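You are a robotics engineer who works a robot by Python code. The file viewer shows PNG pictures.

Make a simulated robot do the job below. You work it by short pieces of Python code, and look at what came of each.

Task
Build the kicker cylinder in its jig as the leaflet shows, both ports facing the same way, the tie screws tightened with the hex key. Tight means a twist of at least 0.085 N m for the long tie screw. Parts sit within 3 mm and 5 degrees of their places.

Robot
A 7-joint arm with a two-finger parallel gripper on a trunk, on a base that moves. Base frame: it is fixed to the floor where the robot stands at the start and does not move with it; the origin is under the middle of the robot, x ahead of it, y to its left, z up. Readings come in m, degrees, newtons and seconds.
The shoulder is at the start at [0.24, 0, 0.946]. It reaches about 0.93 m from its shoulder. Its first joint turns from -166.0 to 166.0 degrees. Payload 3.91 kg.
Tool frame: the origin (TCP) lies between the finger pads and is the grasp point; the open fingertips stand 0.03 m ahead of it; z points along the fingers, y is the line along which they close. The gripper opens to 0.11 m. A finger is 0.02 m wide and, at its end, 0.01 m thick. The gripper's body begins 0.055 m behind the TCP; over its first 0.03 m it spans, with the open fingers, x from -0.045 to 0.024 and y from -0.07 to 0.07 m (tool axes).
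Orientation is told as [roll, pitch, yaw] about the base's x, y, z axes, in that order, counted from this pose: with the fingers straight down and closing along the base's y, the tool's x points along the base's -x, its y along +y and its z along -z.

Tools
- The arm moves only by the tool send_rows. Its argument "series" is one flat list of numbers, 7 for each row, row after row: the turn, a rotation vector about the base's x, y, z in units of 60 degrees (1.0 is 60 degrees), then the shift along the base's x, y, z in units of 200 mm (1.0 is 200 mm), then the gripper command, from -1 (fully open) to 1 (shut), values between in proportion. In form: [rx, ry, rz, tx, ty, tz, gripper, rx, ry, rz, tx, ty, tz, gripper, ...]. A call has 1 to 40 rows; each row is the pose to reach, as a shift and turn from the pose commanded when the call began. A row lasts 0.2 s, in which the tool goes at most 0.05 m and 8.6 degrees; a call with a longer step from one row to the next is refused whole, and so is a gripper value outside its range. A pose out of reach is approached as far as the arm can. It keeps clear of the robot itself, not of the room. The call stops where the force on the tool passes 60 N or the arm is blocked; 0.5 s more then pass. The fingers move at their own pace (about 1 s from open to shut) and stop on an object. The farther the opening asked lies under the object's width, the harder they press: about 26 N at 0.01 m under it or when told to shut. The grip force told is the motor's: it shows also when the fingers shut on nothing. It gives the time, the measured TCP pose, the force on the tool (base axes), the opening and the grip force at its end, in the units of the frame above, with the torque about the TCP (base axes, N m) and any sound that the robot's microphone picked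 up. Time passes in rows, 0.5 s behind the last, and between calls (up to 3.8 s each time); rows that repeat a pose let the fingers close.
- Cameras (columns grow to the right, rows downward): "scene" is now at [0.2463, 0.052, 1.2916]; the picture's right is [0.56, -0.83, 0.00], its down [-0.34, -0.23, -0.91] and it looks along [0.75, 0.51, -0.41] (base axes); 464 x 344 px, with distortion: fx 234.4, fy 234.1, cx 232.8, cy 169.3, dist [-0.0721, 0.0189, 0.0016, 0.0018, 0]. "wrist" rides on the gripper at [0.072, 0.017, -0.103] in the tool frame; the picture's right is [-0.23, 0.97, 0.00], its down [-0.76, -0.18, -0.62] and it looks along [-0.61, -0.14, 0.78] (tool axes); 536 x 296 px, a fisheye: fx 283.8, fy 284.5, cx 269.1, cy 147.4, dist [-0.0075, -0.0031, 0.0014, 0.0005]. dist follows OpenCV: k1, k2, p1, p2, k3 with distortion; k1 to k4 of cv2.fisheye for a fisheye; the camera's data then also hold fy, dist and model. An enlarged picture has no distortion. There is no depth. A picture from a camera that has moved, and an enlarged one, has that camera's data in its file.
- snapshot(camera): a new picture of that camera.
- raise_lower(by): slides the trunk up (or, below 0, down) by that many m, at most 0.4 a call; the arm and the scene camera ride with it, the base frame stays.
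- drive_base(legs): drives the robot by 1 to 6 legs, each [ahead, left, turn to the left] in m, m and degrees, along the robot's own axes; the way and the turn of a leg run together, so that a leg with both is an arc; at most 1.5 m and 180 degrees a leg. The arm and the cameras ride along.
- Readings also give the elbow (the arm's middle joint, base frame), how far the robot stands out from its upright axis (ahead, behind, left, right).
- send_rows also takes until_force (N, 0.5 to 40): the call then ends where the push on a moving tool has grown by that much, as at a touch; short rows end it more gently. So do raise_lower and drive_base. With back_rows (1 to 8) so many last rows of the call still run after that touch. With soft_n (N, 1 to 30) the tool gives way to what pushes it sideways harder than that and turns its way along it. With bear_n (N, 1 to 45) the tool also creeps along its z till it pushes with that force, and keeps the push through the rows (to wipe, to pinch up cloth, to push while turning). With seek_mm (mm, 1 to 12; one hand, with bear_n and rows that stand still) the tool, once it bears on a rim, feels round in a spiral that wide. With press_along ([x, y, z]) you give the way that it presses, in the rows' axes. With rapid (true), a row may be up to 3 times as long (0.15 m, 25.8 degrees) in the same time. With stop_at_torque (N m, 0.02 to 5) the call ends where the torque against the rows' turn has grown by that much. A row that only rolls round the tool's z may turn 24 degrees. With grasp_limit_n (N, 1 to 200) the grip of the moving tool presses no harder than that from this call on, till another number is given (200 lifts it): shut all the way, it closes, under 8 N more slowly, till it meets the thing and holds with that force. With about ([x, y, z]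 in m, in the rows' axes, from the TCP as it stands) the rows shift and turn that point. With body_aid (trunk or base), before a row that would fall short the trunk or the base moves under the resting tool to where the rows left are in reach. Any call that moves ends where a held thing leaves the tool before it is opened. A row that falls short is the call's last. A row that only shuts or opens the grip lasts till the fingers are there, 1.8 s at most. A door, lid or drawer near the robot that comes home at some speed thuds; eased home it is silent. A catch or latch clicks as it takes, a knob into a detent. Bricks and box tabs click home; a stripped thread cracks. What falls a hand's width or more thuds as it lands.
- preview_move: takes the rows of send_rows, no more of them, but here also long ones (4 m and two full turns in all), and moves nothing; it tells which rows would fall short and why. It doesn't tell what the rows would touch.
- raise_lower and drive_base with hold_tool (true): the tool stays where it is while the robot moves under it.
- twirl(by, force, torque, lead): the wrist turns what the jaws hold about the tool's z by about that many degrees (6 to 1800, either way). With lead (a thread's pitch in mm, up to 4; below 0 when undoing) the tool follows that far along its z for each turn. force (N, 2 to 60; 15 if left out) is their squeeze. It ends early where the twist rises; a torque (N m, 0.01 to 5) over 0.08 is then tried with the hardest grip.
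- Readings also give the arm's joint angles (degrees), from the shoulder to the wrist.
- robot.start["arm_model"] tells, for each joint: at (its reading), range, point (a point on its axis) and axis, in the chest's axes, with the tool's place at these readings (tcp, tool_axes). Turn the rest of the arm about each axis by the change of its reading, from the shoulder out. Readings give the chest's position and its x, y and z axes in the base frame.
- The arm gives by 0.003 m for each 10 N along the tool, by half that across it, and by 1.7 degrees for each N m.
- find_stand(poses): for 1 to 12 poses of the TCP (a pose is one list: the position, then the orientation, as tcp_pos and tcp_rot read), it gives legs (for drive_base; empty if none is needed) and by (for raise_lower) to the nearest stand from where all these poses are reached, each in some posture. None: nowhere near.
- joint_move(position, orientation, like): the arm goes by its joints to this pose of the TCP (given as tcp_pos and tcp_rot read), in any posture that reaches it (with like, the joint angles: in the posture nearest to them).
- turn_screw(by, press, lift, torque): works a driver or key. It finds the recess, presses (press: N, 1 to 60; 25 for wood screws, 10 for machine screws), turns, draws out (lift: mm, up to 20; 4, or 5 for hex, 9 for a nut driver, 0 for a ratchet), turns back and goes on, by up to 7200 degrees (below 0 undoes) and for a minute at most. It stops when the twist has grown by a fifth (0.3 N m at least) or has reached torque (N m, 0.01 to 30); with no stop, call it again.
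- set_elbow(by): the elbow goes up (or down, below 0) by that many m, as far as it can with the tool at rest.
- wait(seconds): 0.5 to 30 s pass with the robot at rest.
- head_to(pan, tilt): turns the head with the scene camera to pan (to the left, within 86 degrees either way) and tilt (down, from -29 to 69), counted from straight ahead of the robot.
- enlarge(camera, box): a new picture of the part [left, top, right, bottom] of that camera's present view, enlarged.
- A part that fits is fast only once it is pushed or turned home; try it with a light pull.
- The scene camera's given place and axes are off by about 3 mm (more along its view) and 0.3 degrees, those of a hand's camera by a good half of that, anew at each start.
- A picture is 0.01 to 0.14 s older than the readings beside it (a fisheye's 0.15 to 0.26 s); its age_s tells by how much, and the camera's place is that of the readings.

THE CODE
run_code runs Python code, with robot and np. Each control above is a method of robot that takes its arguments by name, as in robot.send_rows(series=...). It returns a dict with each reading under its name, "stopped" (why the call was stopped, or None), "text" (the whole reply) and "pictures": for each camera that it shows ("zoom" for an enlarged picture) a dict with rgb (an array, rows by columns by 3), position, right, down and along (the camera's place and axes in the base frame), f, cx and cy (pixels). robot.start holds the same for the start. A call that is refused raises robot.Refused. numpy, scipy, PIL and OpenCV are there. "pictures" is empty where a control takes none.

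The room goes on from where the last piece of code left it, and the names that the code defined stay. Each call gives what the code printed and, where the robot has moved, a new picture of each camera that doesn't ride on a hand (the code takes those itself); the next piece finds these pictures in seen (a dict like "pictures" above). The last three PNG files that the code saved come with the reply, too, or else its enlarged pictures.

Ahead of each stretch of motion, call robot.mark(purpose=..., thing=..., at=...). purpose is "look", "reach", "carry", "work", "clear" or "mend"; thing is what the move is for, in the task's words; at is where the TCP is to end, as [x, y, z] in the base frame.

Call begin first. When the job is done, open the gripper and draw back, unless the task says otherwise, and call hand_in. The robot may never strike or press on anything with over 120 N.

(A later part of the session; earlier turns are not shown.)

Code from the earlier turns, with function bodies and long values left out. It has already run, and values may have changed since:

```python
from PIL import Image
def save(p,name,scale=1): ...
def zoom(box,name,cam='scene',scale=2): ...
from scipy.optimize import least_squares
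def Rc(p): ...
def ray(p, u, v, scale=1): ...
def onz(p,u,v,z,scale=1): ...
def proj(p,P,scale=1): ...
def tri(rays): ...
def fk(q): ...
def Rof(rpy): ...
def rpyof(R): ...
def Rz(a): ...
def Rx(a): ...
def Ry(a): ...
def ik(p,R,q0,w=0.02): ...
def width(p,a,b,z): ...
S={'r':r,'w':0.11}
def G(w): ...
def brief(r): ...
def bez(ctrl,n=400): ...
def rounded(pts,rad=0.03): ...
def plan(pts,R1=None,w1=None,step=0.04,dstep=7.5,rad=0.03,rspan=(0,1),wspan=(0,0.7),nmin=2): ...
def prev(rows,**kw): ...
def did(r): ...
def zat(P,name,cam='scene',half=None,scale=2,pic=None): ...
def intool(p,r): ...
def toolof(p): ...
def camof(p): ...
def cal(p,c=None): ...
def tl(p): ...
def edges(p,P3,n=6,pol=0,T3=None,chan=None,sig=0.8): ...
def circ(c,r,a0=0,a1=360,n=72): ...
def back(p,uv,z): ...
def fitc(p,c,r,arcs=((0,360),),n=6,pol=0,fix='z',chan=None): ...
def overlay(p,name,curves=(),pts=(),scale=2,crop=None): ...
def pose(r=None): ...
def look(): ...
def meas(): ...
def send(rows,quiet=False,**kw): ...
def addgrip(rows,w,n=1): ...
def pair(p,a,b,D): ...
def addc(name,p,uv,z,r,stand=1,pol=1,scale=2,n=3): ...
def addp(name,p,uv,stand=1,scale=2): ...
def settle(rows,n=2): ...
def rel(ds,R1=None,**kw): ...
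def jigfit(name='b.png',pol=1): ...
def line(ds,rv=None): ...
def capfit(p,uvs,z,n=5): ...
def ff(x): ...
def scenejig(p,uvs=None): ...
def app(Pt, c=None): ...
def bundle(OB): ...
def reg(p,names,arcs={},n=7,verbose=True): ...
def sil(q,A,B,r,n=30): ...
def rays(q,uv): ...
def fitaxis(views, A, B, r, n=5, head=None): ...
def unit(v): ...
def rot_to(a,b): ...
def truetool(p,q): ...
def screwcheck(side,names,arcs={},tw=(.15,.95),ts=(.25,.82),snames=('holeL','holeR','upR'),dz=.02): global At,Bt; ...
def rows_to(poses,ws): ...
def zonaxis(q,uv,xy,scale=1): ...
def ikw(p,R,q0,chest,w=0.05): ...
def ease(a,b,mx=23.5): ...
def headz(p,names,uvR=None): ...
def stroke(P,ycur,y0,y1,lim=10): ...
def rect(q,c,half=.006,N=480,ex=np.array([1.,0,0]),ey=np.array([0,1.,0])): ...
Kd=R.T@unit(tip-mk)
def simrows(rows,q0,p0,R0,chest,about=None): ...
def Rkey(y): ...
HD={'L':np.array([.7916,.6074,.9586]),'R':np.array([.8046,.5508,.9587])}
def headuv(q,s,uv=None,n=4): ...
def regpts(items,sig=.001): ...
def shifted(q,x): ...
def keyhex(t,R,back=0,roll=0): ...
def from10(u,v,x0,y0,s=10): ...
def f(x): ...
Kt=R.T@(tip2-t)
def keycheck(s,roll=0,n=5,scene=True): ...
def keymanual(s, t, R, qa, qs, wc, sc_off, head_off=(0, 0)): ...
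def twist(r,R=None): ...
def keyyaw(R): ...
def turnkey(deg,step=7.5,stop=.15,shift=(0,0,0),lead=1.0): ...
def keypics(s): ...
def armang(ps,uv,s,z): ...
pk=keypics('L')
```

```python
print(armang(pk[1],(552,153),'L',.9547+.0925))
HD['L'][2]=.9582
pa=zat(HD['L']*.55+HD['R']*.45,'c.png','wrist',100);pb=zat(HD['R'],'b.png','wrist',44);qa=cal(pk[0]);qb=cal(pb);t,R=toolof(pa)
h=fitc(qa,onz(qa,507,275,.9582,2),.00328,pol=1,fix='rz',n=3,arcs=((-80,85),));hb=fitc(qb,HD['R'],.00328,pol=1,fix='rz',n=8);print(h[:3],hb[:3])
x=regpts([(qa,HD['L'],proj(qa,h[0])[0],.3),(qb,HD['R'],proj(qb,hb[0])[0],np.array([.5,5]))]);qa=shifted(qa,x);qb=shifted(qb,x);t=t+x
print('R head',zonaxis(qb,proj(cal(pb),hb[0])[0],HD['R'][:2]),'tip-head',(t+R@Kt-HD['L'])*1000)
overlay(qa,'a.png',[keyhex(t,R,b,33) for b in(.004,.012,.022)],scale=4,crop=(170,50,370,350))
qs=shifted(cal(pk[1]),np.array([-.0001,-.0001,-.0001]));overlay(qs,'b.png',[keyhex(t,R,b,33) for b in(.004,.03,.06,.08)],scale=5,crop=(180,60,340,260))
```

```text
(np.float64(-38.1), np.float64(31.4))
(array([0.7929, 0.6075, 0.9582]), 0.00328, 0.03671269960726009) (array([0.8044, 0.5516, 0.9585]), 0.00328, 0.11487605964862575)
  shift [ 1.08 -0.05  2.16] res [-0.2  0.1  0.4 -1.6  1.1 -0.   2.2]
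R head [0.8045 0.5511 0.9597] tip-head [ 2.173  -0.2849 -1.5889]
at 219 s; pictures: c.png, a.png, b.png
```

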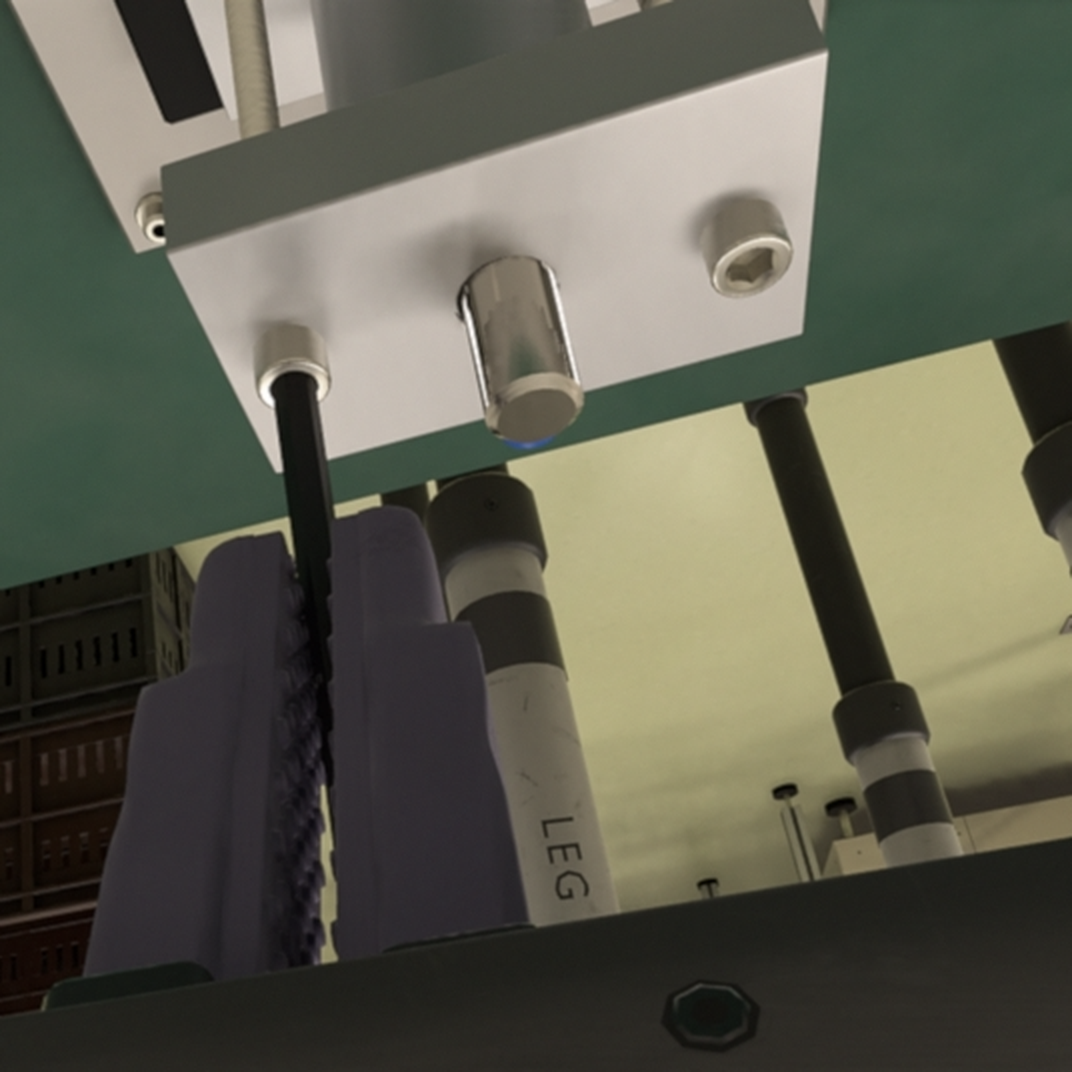

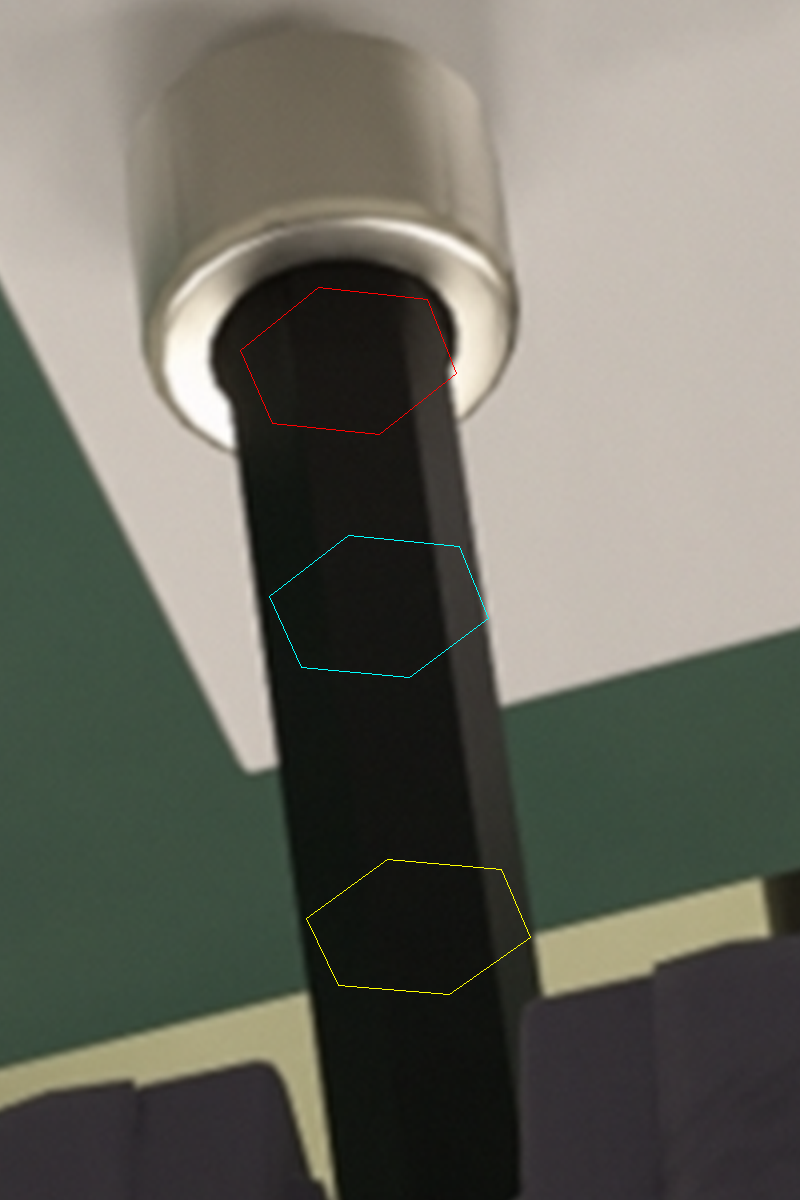

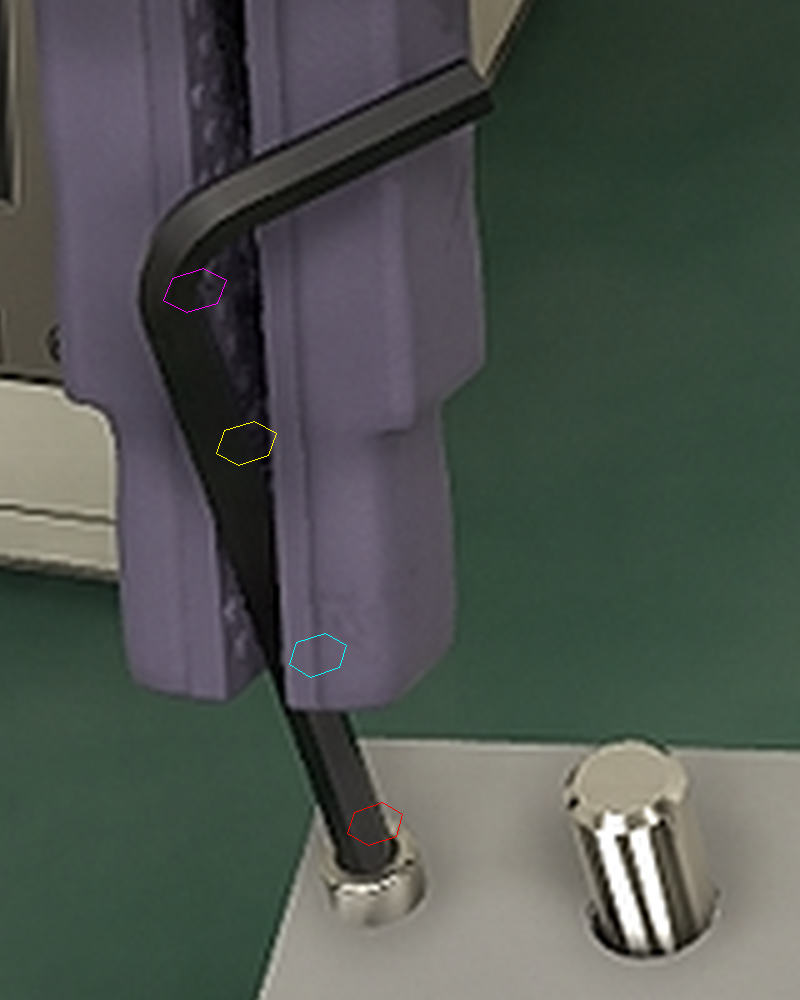

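```python
def tiprows(pts,y1,rad,rspan,R1=None,step=.02):
    p0,R0=pose();rows=plan([np.array(p)-R0@Kt for p in pts],Rkey(y1) if R1 is None else R1,rad=rad,rspan=rspan,step=step,dstep=8.2)
    return rows,[float(x) for x in R0@Kt]
S['cmd']=(pose()[0]+[-.0005,.0006,.0004],pose()[1])
robot.mark(purpose='carry',thing='hex key',at=list(HD['R']-[0,0,.0035]-Rkey(-41)@Kt))
tip0=pose()[0]+pose()[1]@Kt
r=send(line([[0,0,.3],[0,0,2.5],[0,0,7]],[[0,0,1.5]]*3),about=[float(x) for x in pose()[1]@Kt])
rows,ab=tiprows([[tip0[0],tip0[1],.982],HD['R']+[0,0,.0235],HD['R']+[0,0,.004]],-41,[.012,.012],(0,.92))
r=send(settle(rows),about=ab)
t,R,qa,qs=keycheck('R',roll=30,n=7)
```

```text
time_s: 220.0 | tcp_pos: [0.8033, 0.6083, 1.0152] | tcp_rot: [0.3, -27.8, -168.3] | wrist_force: [-0.2, 1.2, -17.0] | ft_torque: [0.02, -0.12, 0.03] | gripper_width: 0.0041 | grasp_force: 25.8 | joint angles: [16.9, 110.6, -86.3, 102.5, -42.4, 96.9, 75.0] | elbow: [0.834, 0.274, 1.1904] | joints allow a turn about the tool's z of: [100.0, -260.0] | chest position: [0.405, 0.3421, 1.0617]
   cam-tool [0.8039 0.6092 1.0159] [   0.32  -27.89 -168.33] err mm [ 0.7 -0.7 -5.7] [-0.43 -0.4  -0.3 ]
time_s: 224.6 | tcp_pos: [0.7957, 0.5593, 1.0218] | tcp_rot: [0.1, -28.3, -41.1] | wrist_force: [-0.3, 0.5, 0.1] | mean force: [0.34, 0.49, -0.21] | ft_torque: [-0.02, -0.02, 0.02] | gripper_width: 0.0041 | grasp_force: 26.2 | joint angles: [17.2, 115.2, -77.6, 127.2, -76.4, 109.0, -29.9] | elbow: [0.8199, 0.2755, 1.2241] | joints allow a turn about the tool's z of: [200.0, -140.0] | chest position: [0.4029, 0.3435, 1.0624]
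   cam-tool [0.7957 0.5597 1.0206] [ -0.13 -28.4  -41.02] err mm [-0.2  1.2 -2.2] [-0.07 -0.22 -0.08]
numpy/_core/fromnumeric.py:3860: RuntimeWarning: Mean of empty slice.
  return _methods._mean(a, axis=axis, dtype=dtype,
numpy/_core/_methods.py:144: RuntimeWarning: invalid value encountered in scalar divide
  ret = ret.dtype.type(ret / rcount)
  fit 0.06145970905208097 nan
  shift [ 0.89 -0.75 -2.03] res [-4.6 -2.8  5.9  3.6  0.9 -0.8 -2. ]
tip-head [ 0.87  0.33 -0.19] true-cmd [ 0.64  0.42 -4.23]
at 225 s; pictures: scene, a.png, b.png
```

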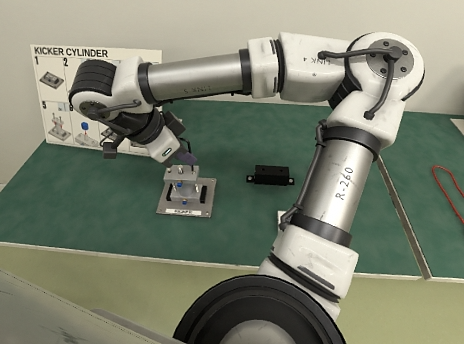

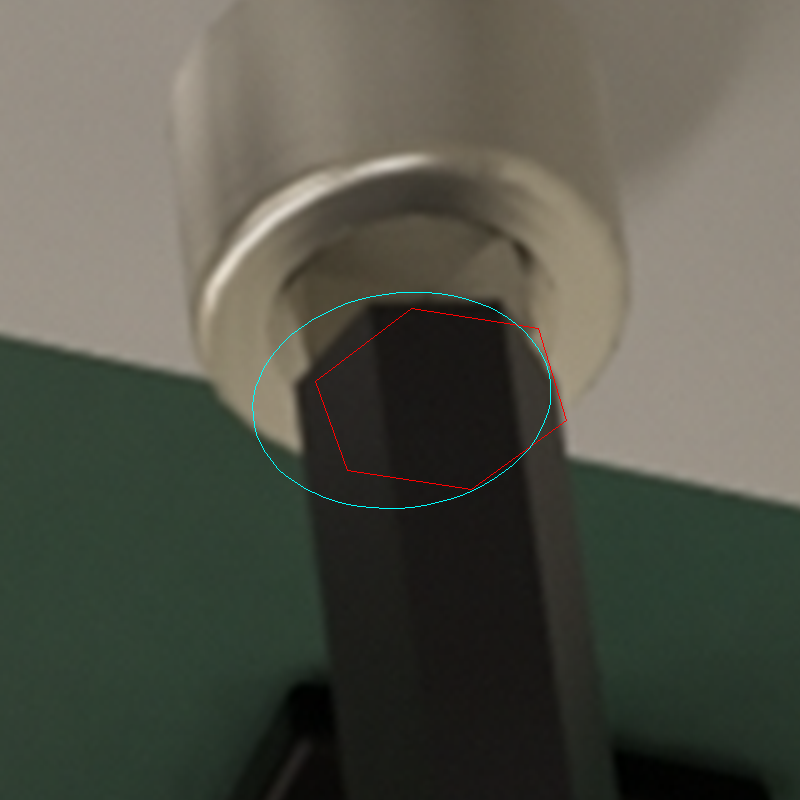

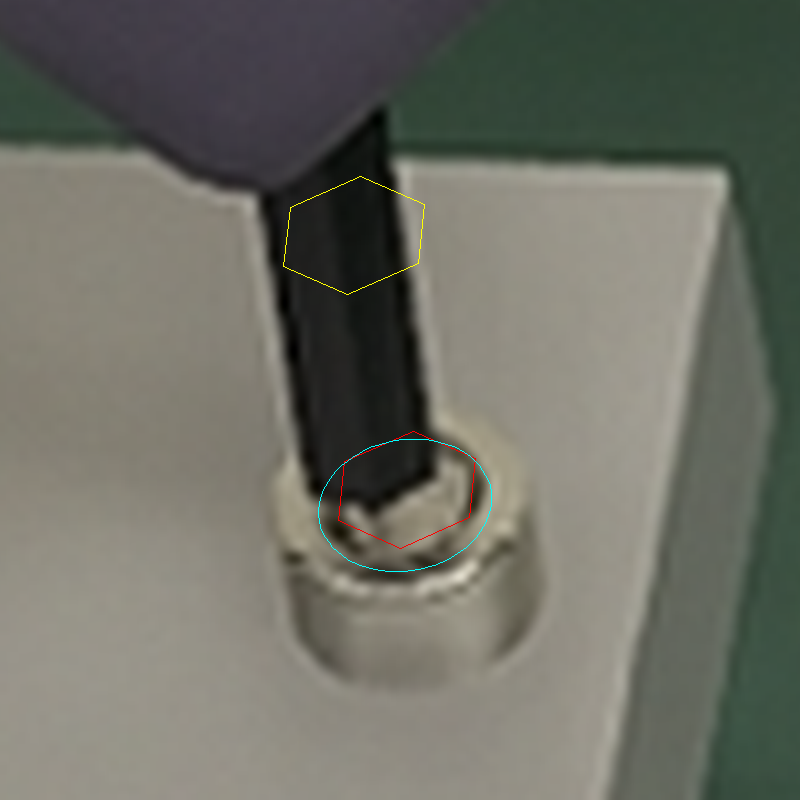

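```python
def keyfit(s,qa,qs,wc,wv,sv,roll0,head_s=None):
    c=proj(qa,HD[s])[0];x0,y0=int((c[0]-80)*5)/5,int((c[1]-80)*5)/5;uv=from10(*wc,x0,y0,5);wv=np.array([from10(*v,x0,y0,5) for v in wv])
    c=proj(qs,HD[s])[0];x0,y0=int((c[0]-40)*10)/10,int((c[1]-50)*10)/10;sv=np.array([from10(*v,x0,y0) for v in sv])
    if head_s: qs=shifted(qs,regpts([(qs,HD[s],from10(*head_s,x0,y0),.1)],.0004))
    q0=shifted(qa,-qa['shift']);x=regpts([(q0,HD[s],uv,.1)]);q1=shifted(q0,x);t,R=meas();t=t+x
    hx=keyhex(t,R,0,roll0)[:6]
    def match(P,V):
        best=None
        for i in range(6):
            for sg in(1,-1):
                idx=[(i+sg*k)%6 for k in range(len(V))];d=P[idx]-V;e=((d-d.mean(0))**2).sum()
                if best is None or e<best[0]:best=(e,idx)
        return best[1]
    wi,si=match(proj(q1,hx),wv),match(proj(qs,hx),sv)
    def f(x):
        hx=keyhex(t,R,0,roll0+x[3]*1000)+x[:3];return np.r_[((proj(q1,hx[wi])-wv)/.4).ravel(),((proj(qs,hx[si])-sv)/.35).ravel()]
    z=least_squares(f,np.zeros(4),x_scale=1e-3);tip=t+R@Kt+z.x[:3]
    print(z.fun.round(1),'\nroll',roll0+z.x[3]*1000,'tip-head',((tip-HD[s])*1000).round(2),'Kt',(R.T@(tip-t)*1000).round(2),'true-cmd',((t-pose()[0])*1000).round(2),'key vertices',(keyyaw(R)+90+roll0+z.x[3]*1000)%60)
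    return t,R,tip,roll0+z.x[3]*1000,q1,qs
t,R,tip,roll,q1,qs1=keyfit('R',qa,qs,(415.5,323),[(297,381),(369,307),(501,300)],[(310,492),(372,512),(436,478)],20,(402,504))
v=keyhex(t,R,0,20)[0]-(t+R@Kt);print('sign check',np.degrees(np.arctan2(v[1],v[0])),keyyaw(R)+90)
Kt_old=Kt.copy();Kt=R.T@(tip-t)
overlay(q1,'a.png',[keyhex(t,R,b,roll) for b in(0,.012,.022)],scale=3,crop=(170,120,370,480))
ps=zat(HD['R']+[0,.01,.04],'b.png',half=45);overlay(shifted(cal(ps),qs1['position']-cal(ps)['position']),'b.png',[keyhex(t,R,b,roll) for b in(0,.02,.07,.08)],scale=3)
save(look(),'c.png',2)
```

```text
shift [ 0.02 -0.12 -0.04] res [ 0.   0.   0.  -0.3 -0.1]
  shift [ 0.15 -0.67  0.65] res [-0.   0.   0.1 -0.7  0.6]
[-0.2  3.2  0.6 -2.3  1.1  0.6 -1.9  3.6  0.7  2.5 -0.4  0.4] 
roll 42.646032813692315 tip-head [-0.64  0.9   2.83] Kt [18.87 -0.09 57.95] true-cmd [-0.09  0.49 -1.56] key vertices 31.566315898187014
sign check 68.92092776121741 48.9202830844947
at 225 s; pictures: a.png, b.png, c.png
```

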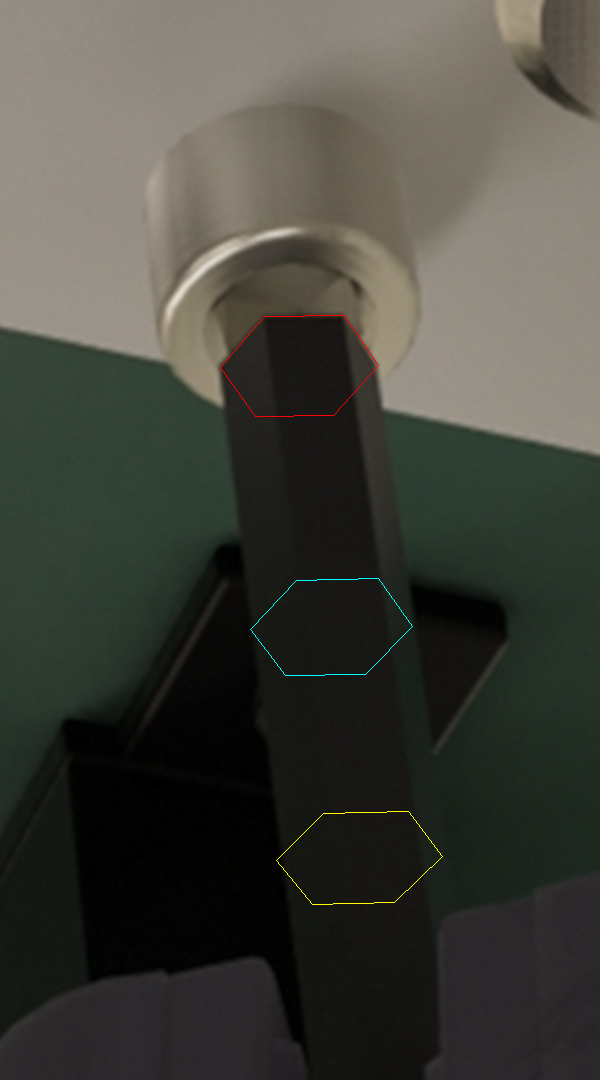

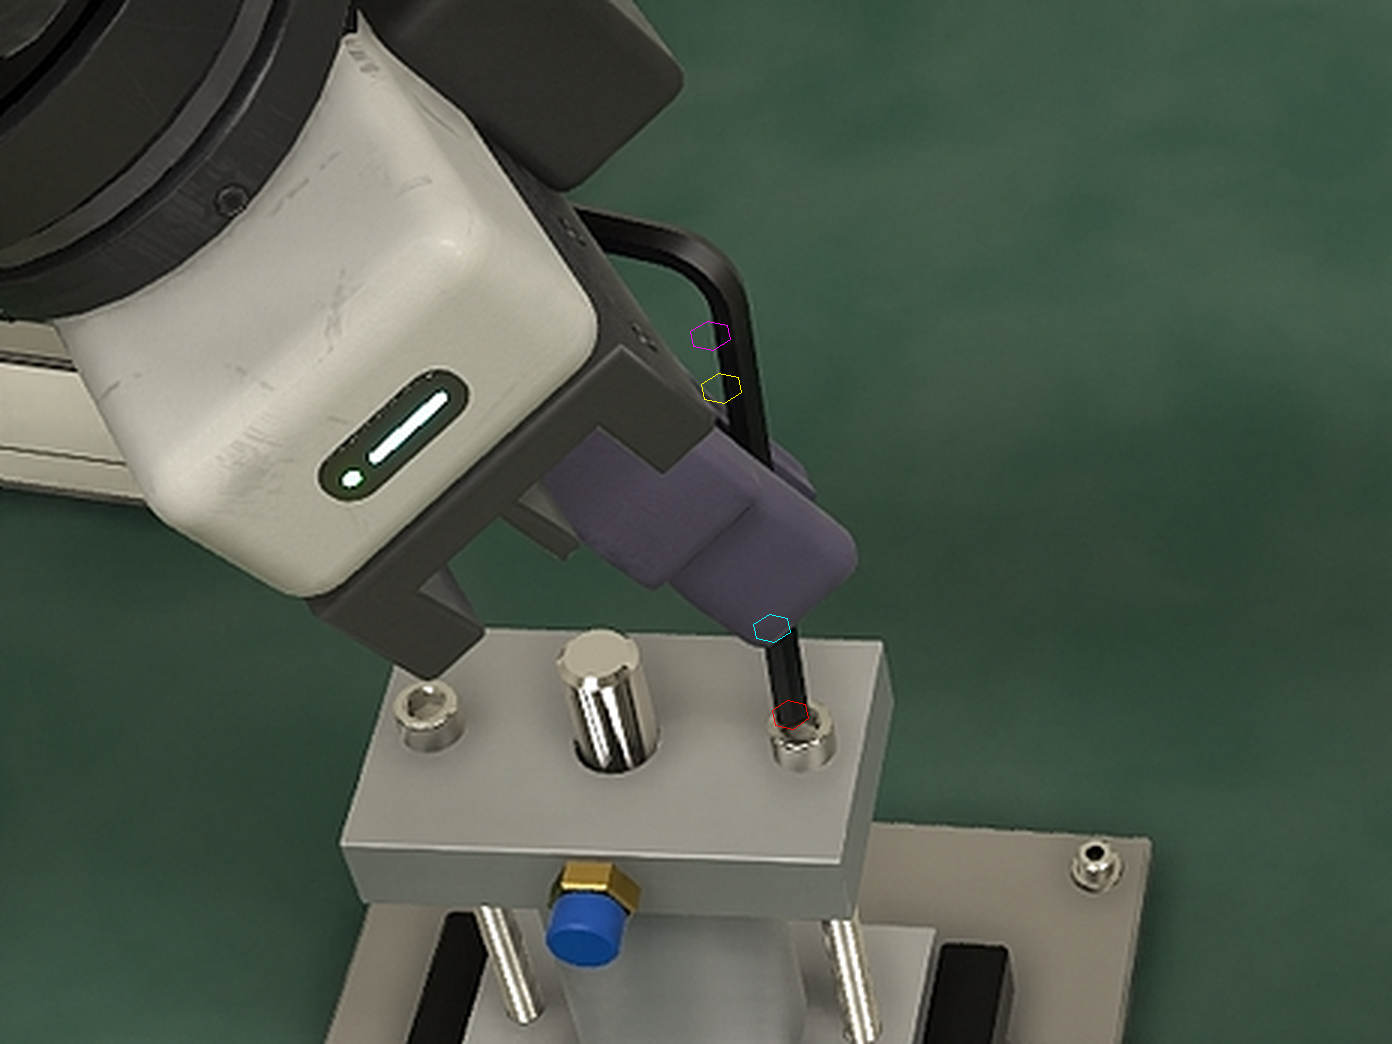

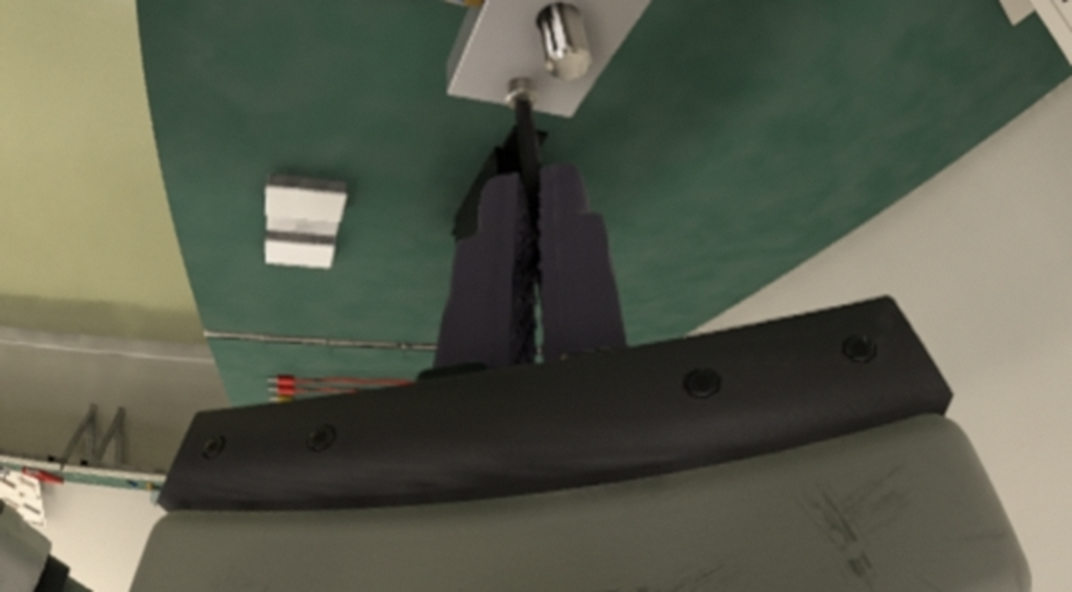

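```python
qs2=shifted(cal(ps),qs1['position']-cal(ps)['position'])
def inplane(q,uv,t,R,scale):
    o,d=ray(q,*uv,scale);n=R[:,1];return o+d*((t+R@Kt-o)@n)/(d@n)
Pk=[inplane(qs2,uv,t,R,3) for uv in[(735,336),(742.5,388),(751,450),(784,650),(791,700)]]
dd=R.T@unit(np.linalg.svd(np.array(Pk)-np.mean(Pk,0))[2][0]);dd*=np.sign(dd[2]);print(dd,np.degrees(np.arctan2(dd[0],dd[2])))
Kd_old=Kd.copy();Kd=unit([dd[0],.002,dd[2]])
roll=42.0;yR=19-90-roll+60;print(yR)
tipc=pose()[0]+pose()[1]@Kt;need=HD['R']+[0,0,.0013]-tip;print(need*1000)
rows,ab=tiprows([tipc+need],yR,[],(0,1))
r=send(settle(rows),about=ab)
t,R,qa,qs=keycheck('R',roll=roll,n=7)
```

```text
[ 0.504  -0.      0.8637] 30.263081272860163
-53.0
[ 0.6371 -0.8987 -1.5304]
time_s: 225.5 | tcp_pos: [0.7969, 0.5589, 1.0207] | tcp_rot: [0.3, -30.2, -53.4] | wrist_force: [-0.1, 0.8, 0.2] | mean force: [-0.39, -0.38, -0.42] | ft_torque: [0.02, 0.03, 0.02] | gripper_width: 0.0041 | grasp_force: 25.7 | joint angles: [14.3, 117.2, -81.3, 123.5, -72.6, 110.6, -19.3] | elbow: [0.8198, 0.2902, 1.2326] | joints allow a turn about the tool's z of: [190.0, -150.0] | chest position: [0.403, 0.3434, 1.0624]
   cam-tool [0.7967 0.5603 1.0208] [  0.33 -30.31 -53.34] err mm [-0.2 -0.5 -0.1] [ 0.2  -0.35 -0.17]
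  fit 0.08592188658419243 nan
  shift [ 0.44 -0.22 -0.51] res [ 4.1  1.  -4.9 -1.2  0.4 -0.2 -0.5]
tip-head [ 0.43 -0.99  2.24] true-cmd [ 0.23 -0.77 -0.59]
at 226 s; pictures: scene, a.png, b.png
```

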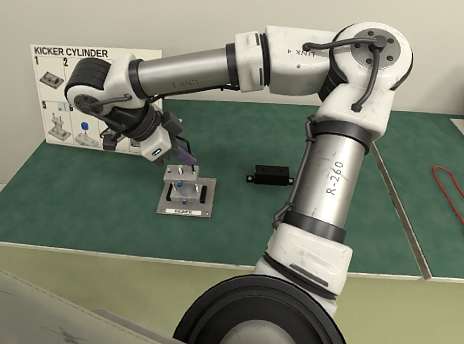

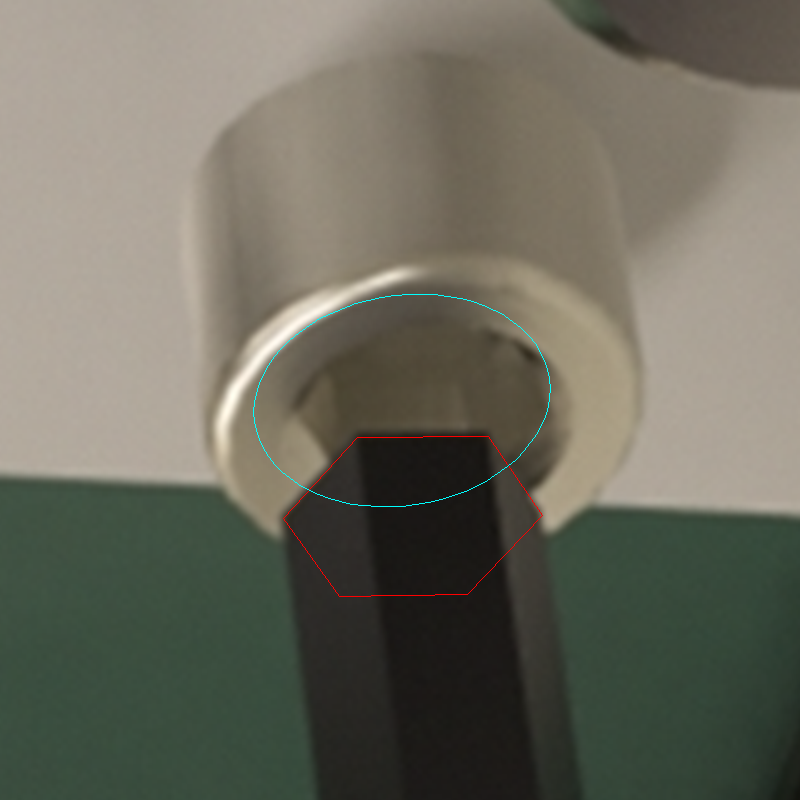

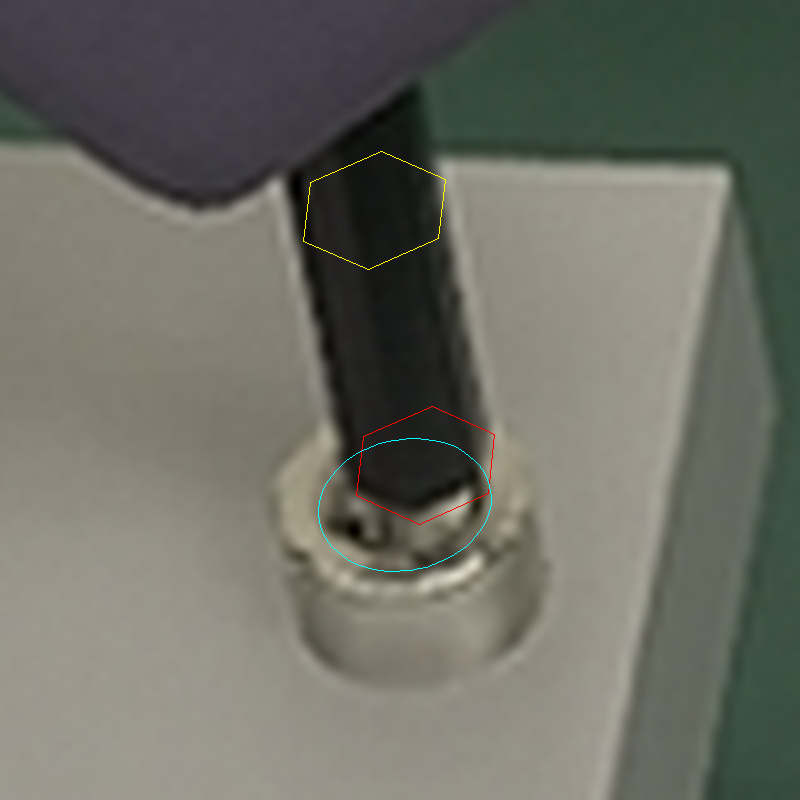

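```python
t,R,tip,roll_,q1,qs1=keyfit('R',qa,qs,(424,432),[(282,516),(357,433),(489,432),(542,512)],[(346,480),(410,511),(478,483)],42,(403,504))
e=(tip-HD['R'])*1000;dx,dy=-e[0],-e[1]
if np.hypot(dx,dy)<1.3:
    robot.mark(purpose='work',thing='right tie screw, with the hex key',at=list(pose()[0]-[0,0,.006]))
    c0=pose();zs=np.linspace(-.6,-(e[2]+4.4),7)
    r=send(settle(line([[dx,dy,z] for z in zs])),until_force=6)
    t,R,qa,qs=keycheck('R',roll=roll,n=7)
```

```text
shift [ 0.01 -0.07 -0.02] res [ 0.   0.   0.  -0.2 -0.1]
  shift [-0.36  0.39 -0.59] res [-0.  -0.  -0.4  0.4 -0.6]
[ 2.5  1.9  0.6  2.2  0.5  0.7  2.4 -0.3 -2.6  8.4 -2.6  7.3 -2.5  6.1] 
roll 43.60939299860773 tip-head [-0.21 -0.46  2.  ] Kt [18.82 -0.02 58.17] true-cmd [-0.56 -0.15 -0.67] key vertices 20.435961249822768
time_s: 227.5 | tcp_pos: [0.7972, 0.5604, 1.0175] | tcp_rot: [0.4, -30.0, -53.1] | wrist_force: [-0.5, 1.5, 0.0] | mean force: [-0.64, 0.88, 0.01] | ft_torque: [0.06, 0.07, -0.04] | gripper_width: 0.0041 | grasp_force: 25.8 | joint angles: [14.3, 116.9, -81.8, 123.7, -73.1, 110.1, -19.2] | elbow: [0.8185, 0.2929, 1.2308] | joints allow a turn about the tool's z of: [190.0, -150.0] | chest position: [0.4029, 0.3436, 1.0624]
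   cam-tool [0.7979 0.5615 1.0162] [  0.32 -30.04 -53.16] err mm [0.8 0.3 1.7] [ 0.41 -0.18  0.  ]
  fit 0.0850138474631141 nan
  shift [-0.65  0.53  1.07] res [-3.3 -0.7  4.   0.9 -0.7  0.5  1.1]
tip-head [ 0.45  1.27 -0.89] true-cmd [0.19 0.79 2.75]
at 228 s; pictures: scene, a.png, b.png
```

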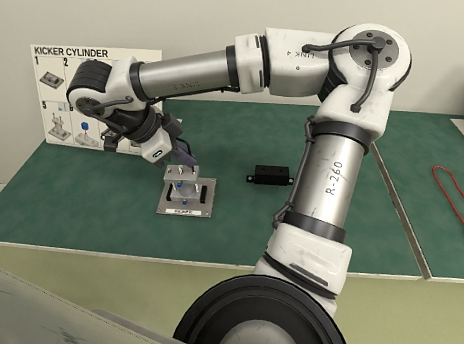

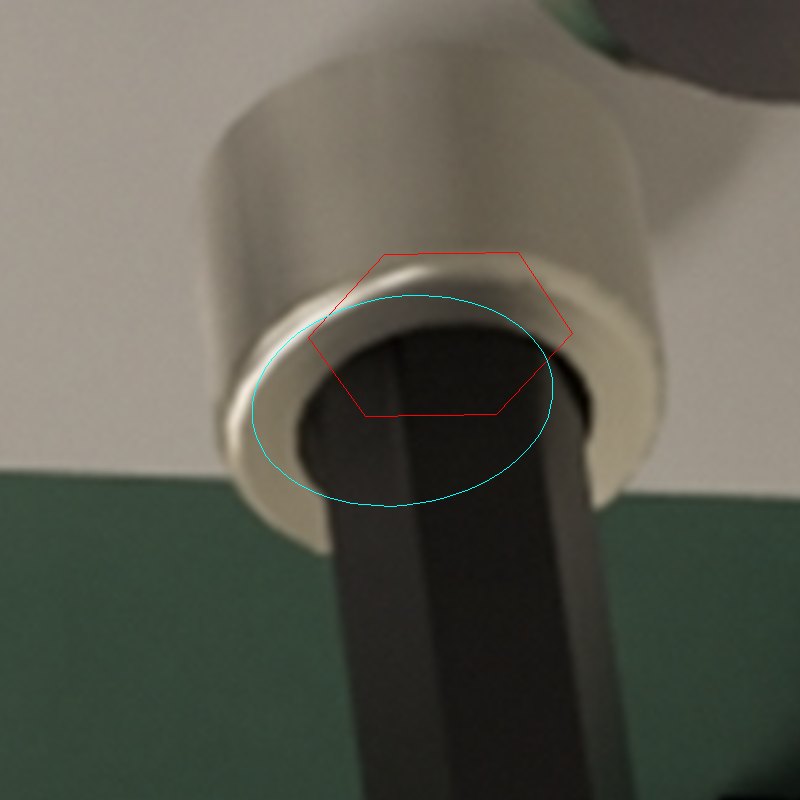

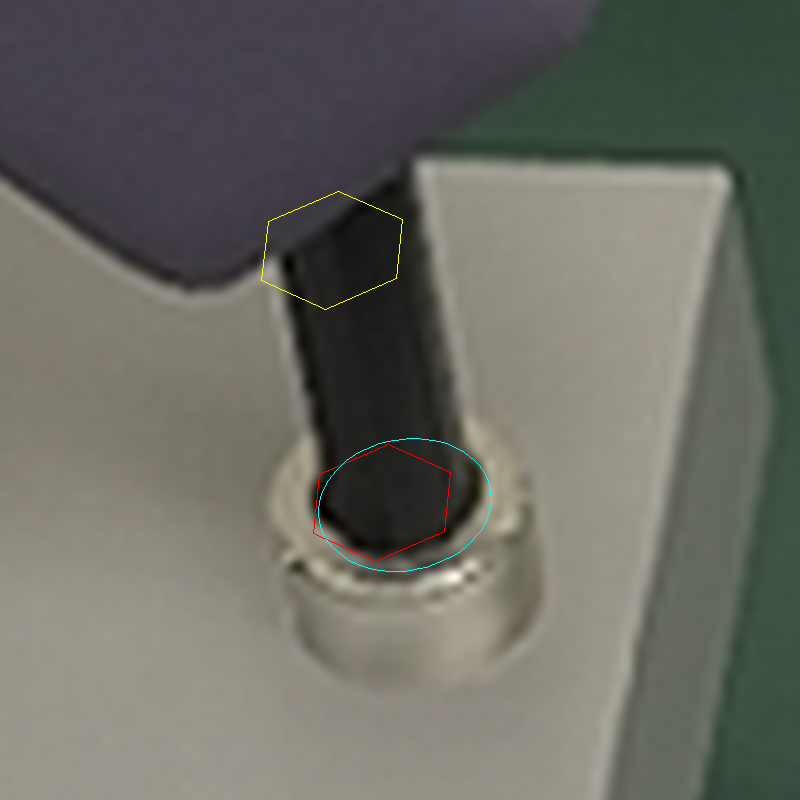

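```python
r=turnkey(195,step=5.2,stop=.11,shift=(-.1,.1,-.6));pk=keypics('R')
```

```text
time_s: 237.4 | tcp_pos: [0.8094, 0.5379, 1.0162] | tcp_rot: [0.3, -30.8, 112.9] | wrist_force: [-0.2, -0.7, -0.2] | ft_torque: [-0.04, -0.01, 0.04] | gripper_width: 0.0041 | grasp_force: 26.2 | joint angles: [51.3, 110.8, -78.2, 126.8, -46.1, 62.7, 137.8] | elbow: [0.7355, 0.0973, 1.1966] | joints allow a turn about the tool's z of: [40.0, -330.0] | chest position: [0.403, 0.3416, 1.0645] | stopped in row 39: the torque grew by the amount asked; the commanded pose is now the measured one
   cam-tool [0.8091 0.5373 1.0151] [  0.34 -30.8  112.88] err mm [0. 0. 0.] [0. 0. 0.]
yaw -246.9 twist 0.034 F None [-0.2, -0.7, -0.2]
at 237 s; pictures: scene, a.png, b.png
```

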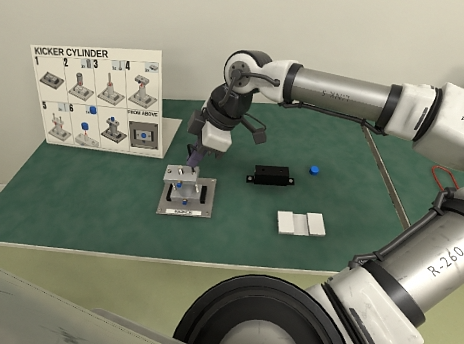

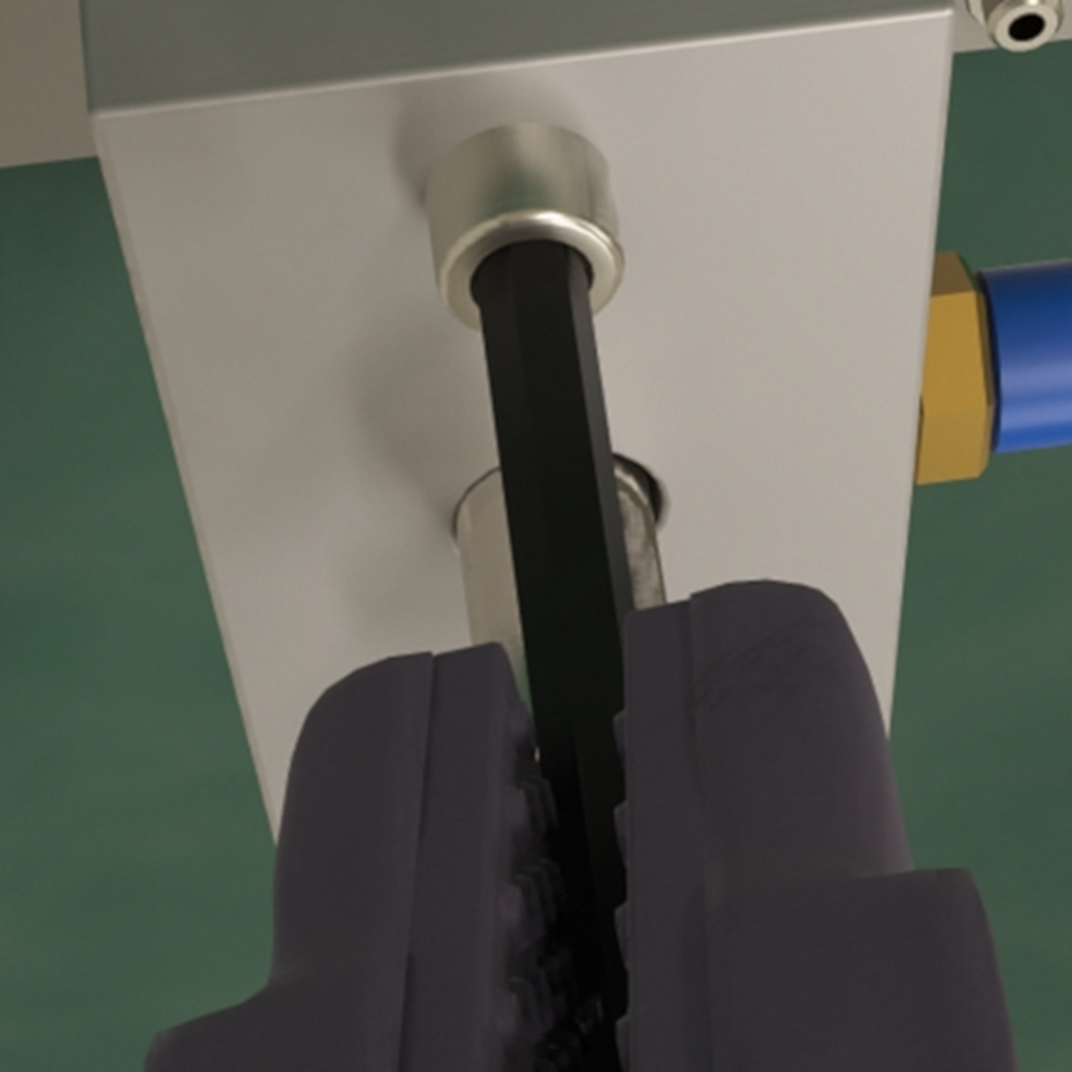

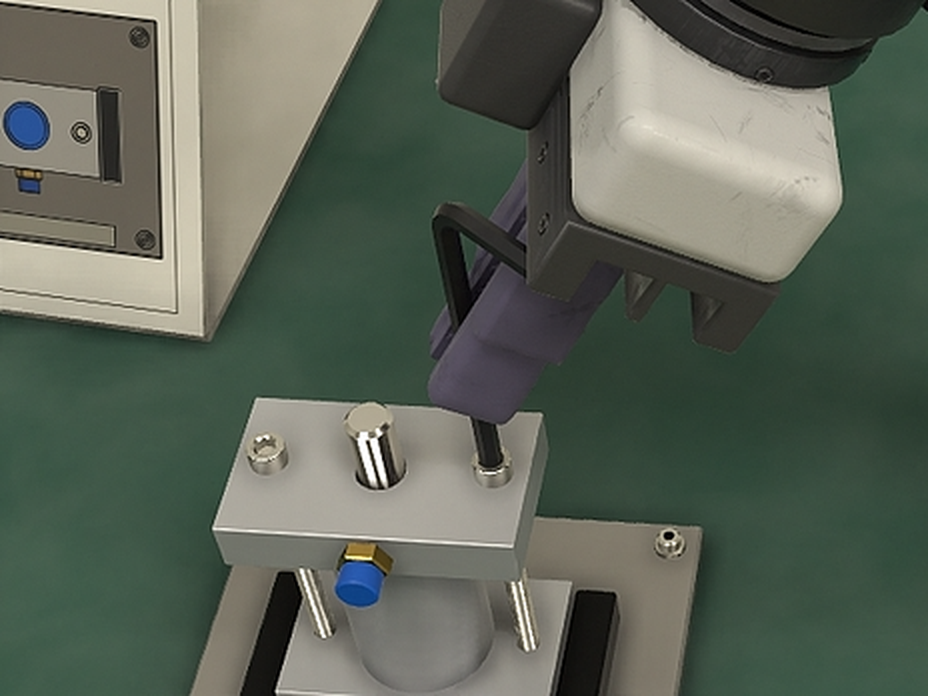

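```python
r=turnkey(7,step=2.4,stop=.17,shift=(0,0,-.5));pk=keypics('R')
```

```text
time_s: 239.2 | tcp_pos: [0.8085, 0.5371, 1.0153] | tcp_rot: [0.2, -30.9, 105.7] | wrist_force: [0.9, 0.6, 0.4] | mean force: [-0.13, 0.16, 0.18] | ft_torque: [0.01, 0.0, 0.13] | gripper_width: 0.0041 | grasp_force: 26.1 | joint angles: [53.3, 111.6, -77.4, 129.6, -48.7, 59.2, 145.9] | elbow: [0.7236, 0.0904, 1.2064] | joints allow a turn about the tool's z of: [30.0, -340.0] | chest position: [0.4029, 0.3432, 1.0657]
   cam-tool [0.8096 0.5371 1.016 ] [  0.34 -30.81 105.61] err mm [ 1.6 -1.4  3.2] [ 0.42  0.54 -0.28]
yaw -254.2 twist 0.129 F [-0.13, 0.16, 0.18] [0.9, 0.6, 0.4]
at 239 s; pictures: scene, a.png, b.png
```

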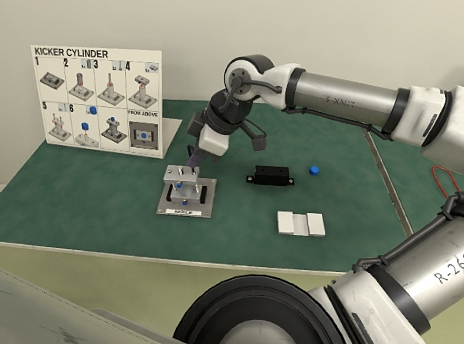

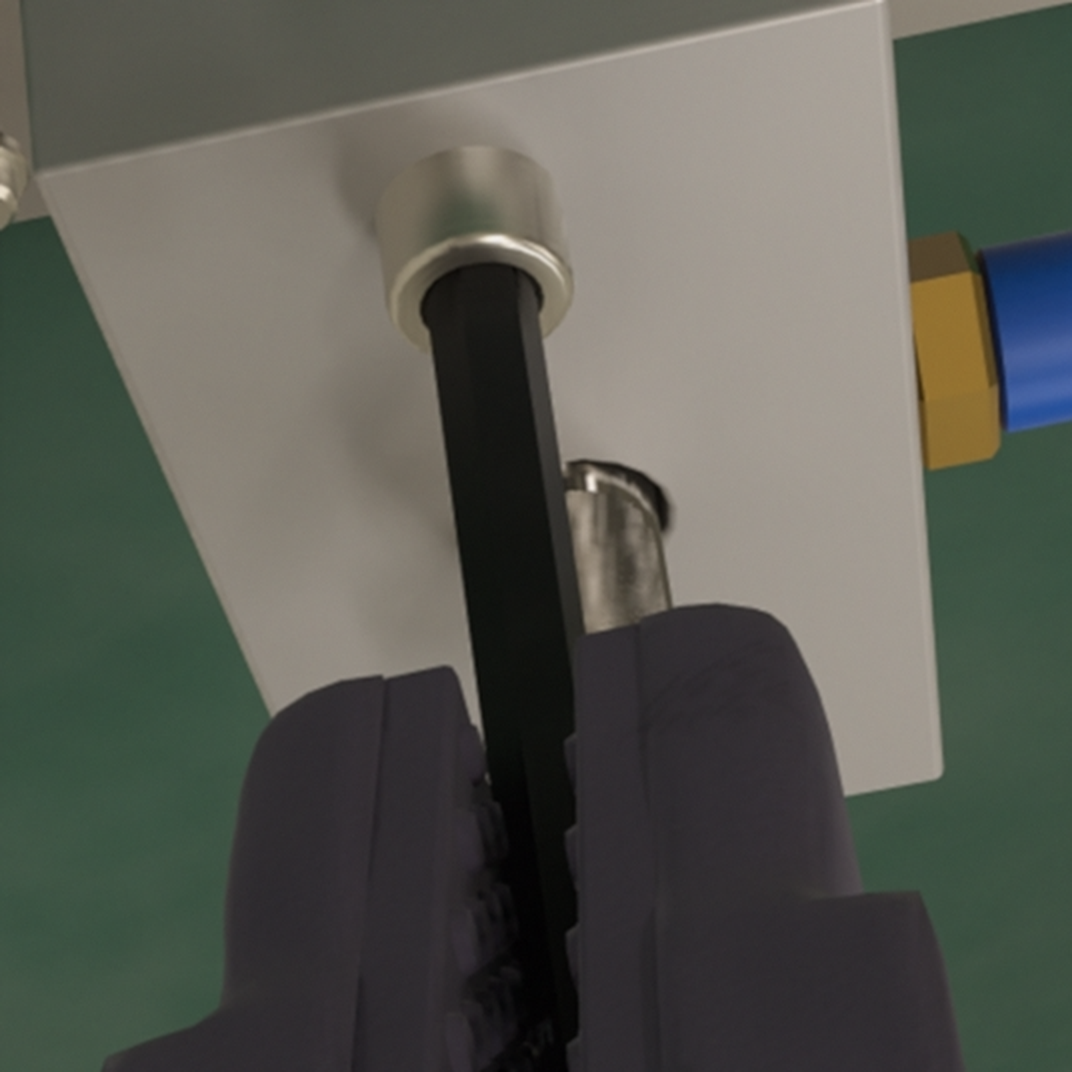

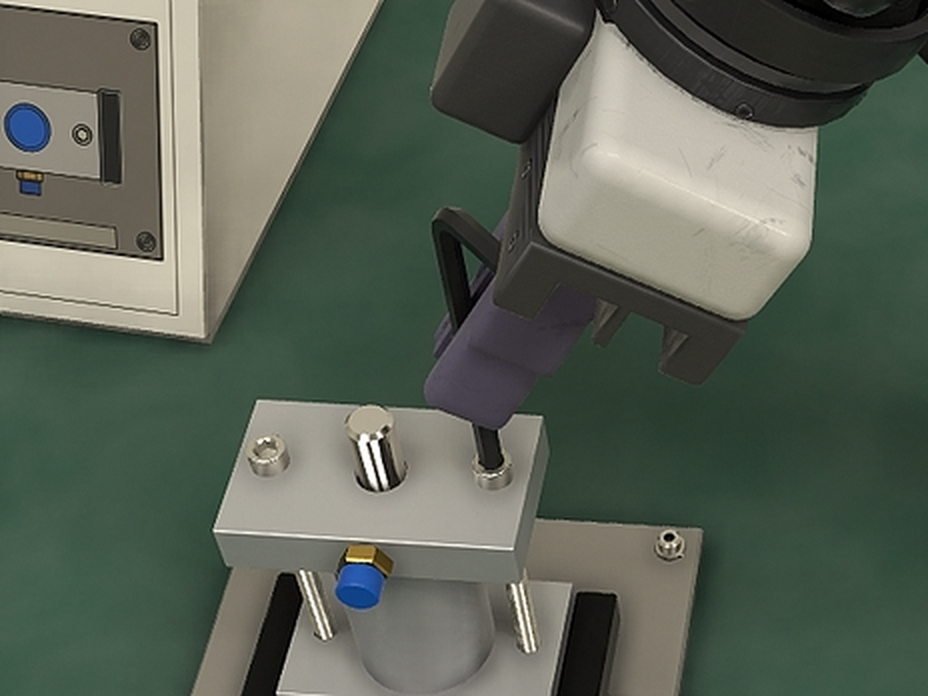

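```python
r=turnkey(4,step=2,stop=.12);pk=keypics('R')
zL=zat(HD['L'],'a.png');qs=cal(zL);Image.fromarray(rect(qs,HD['L'],N=600)).save('a.png');save(look(),'b.png',2)
```

```text
time_s: 240.1 | tcp_pos: [0.808, 0.5357, 1.0134] | tcp_rot: [0.2, -30.9, 102.0] | wrist_force: [0.5, 0.1, 2.8] | mean force: [0.99, 0.4, 3.37] | ft_torque: [0.05, 0.02, 0.12] | gripper_width: 0.0041 | grasp_force: 26.1 | joint angles: [54.6, 113.0, -77.3, 131.0, -49.2, 56.6, 149.6] | elbow: [0.7211, 0.0915, 1.2135] | joints allow a turn about the tool's z of: [30.0, -340.0] | chest position: [0.4028, 0.3432, 1.0658]
   cam-tool [0.8071 0.5376 1.0148] [  0.31 -30.94 101.85] err mm [-0.  -0.6  2. ] [ 0.58  0.51 -0.05]
yaw -258.0 twist 0.134 F [0.99, 0.4, 3.37] [0.5, 0.1, 2.8]
at 240 s; pictures: scene, a.png, b.png
```

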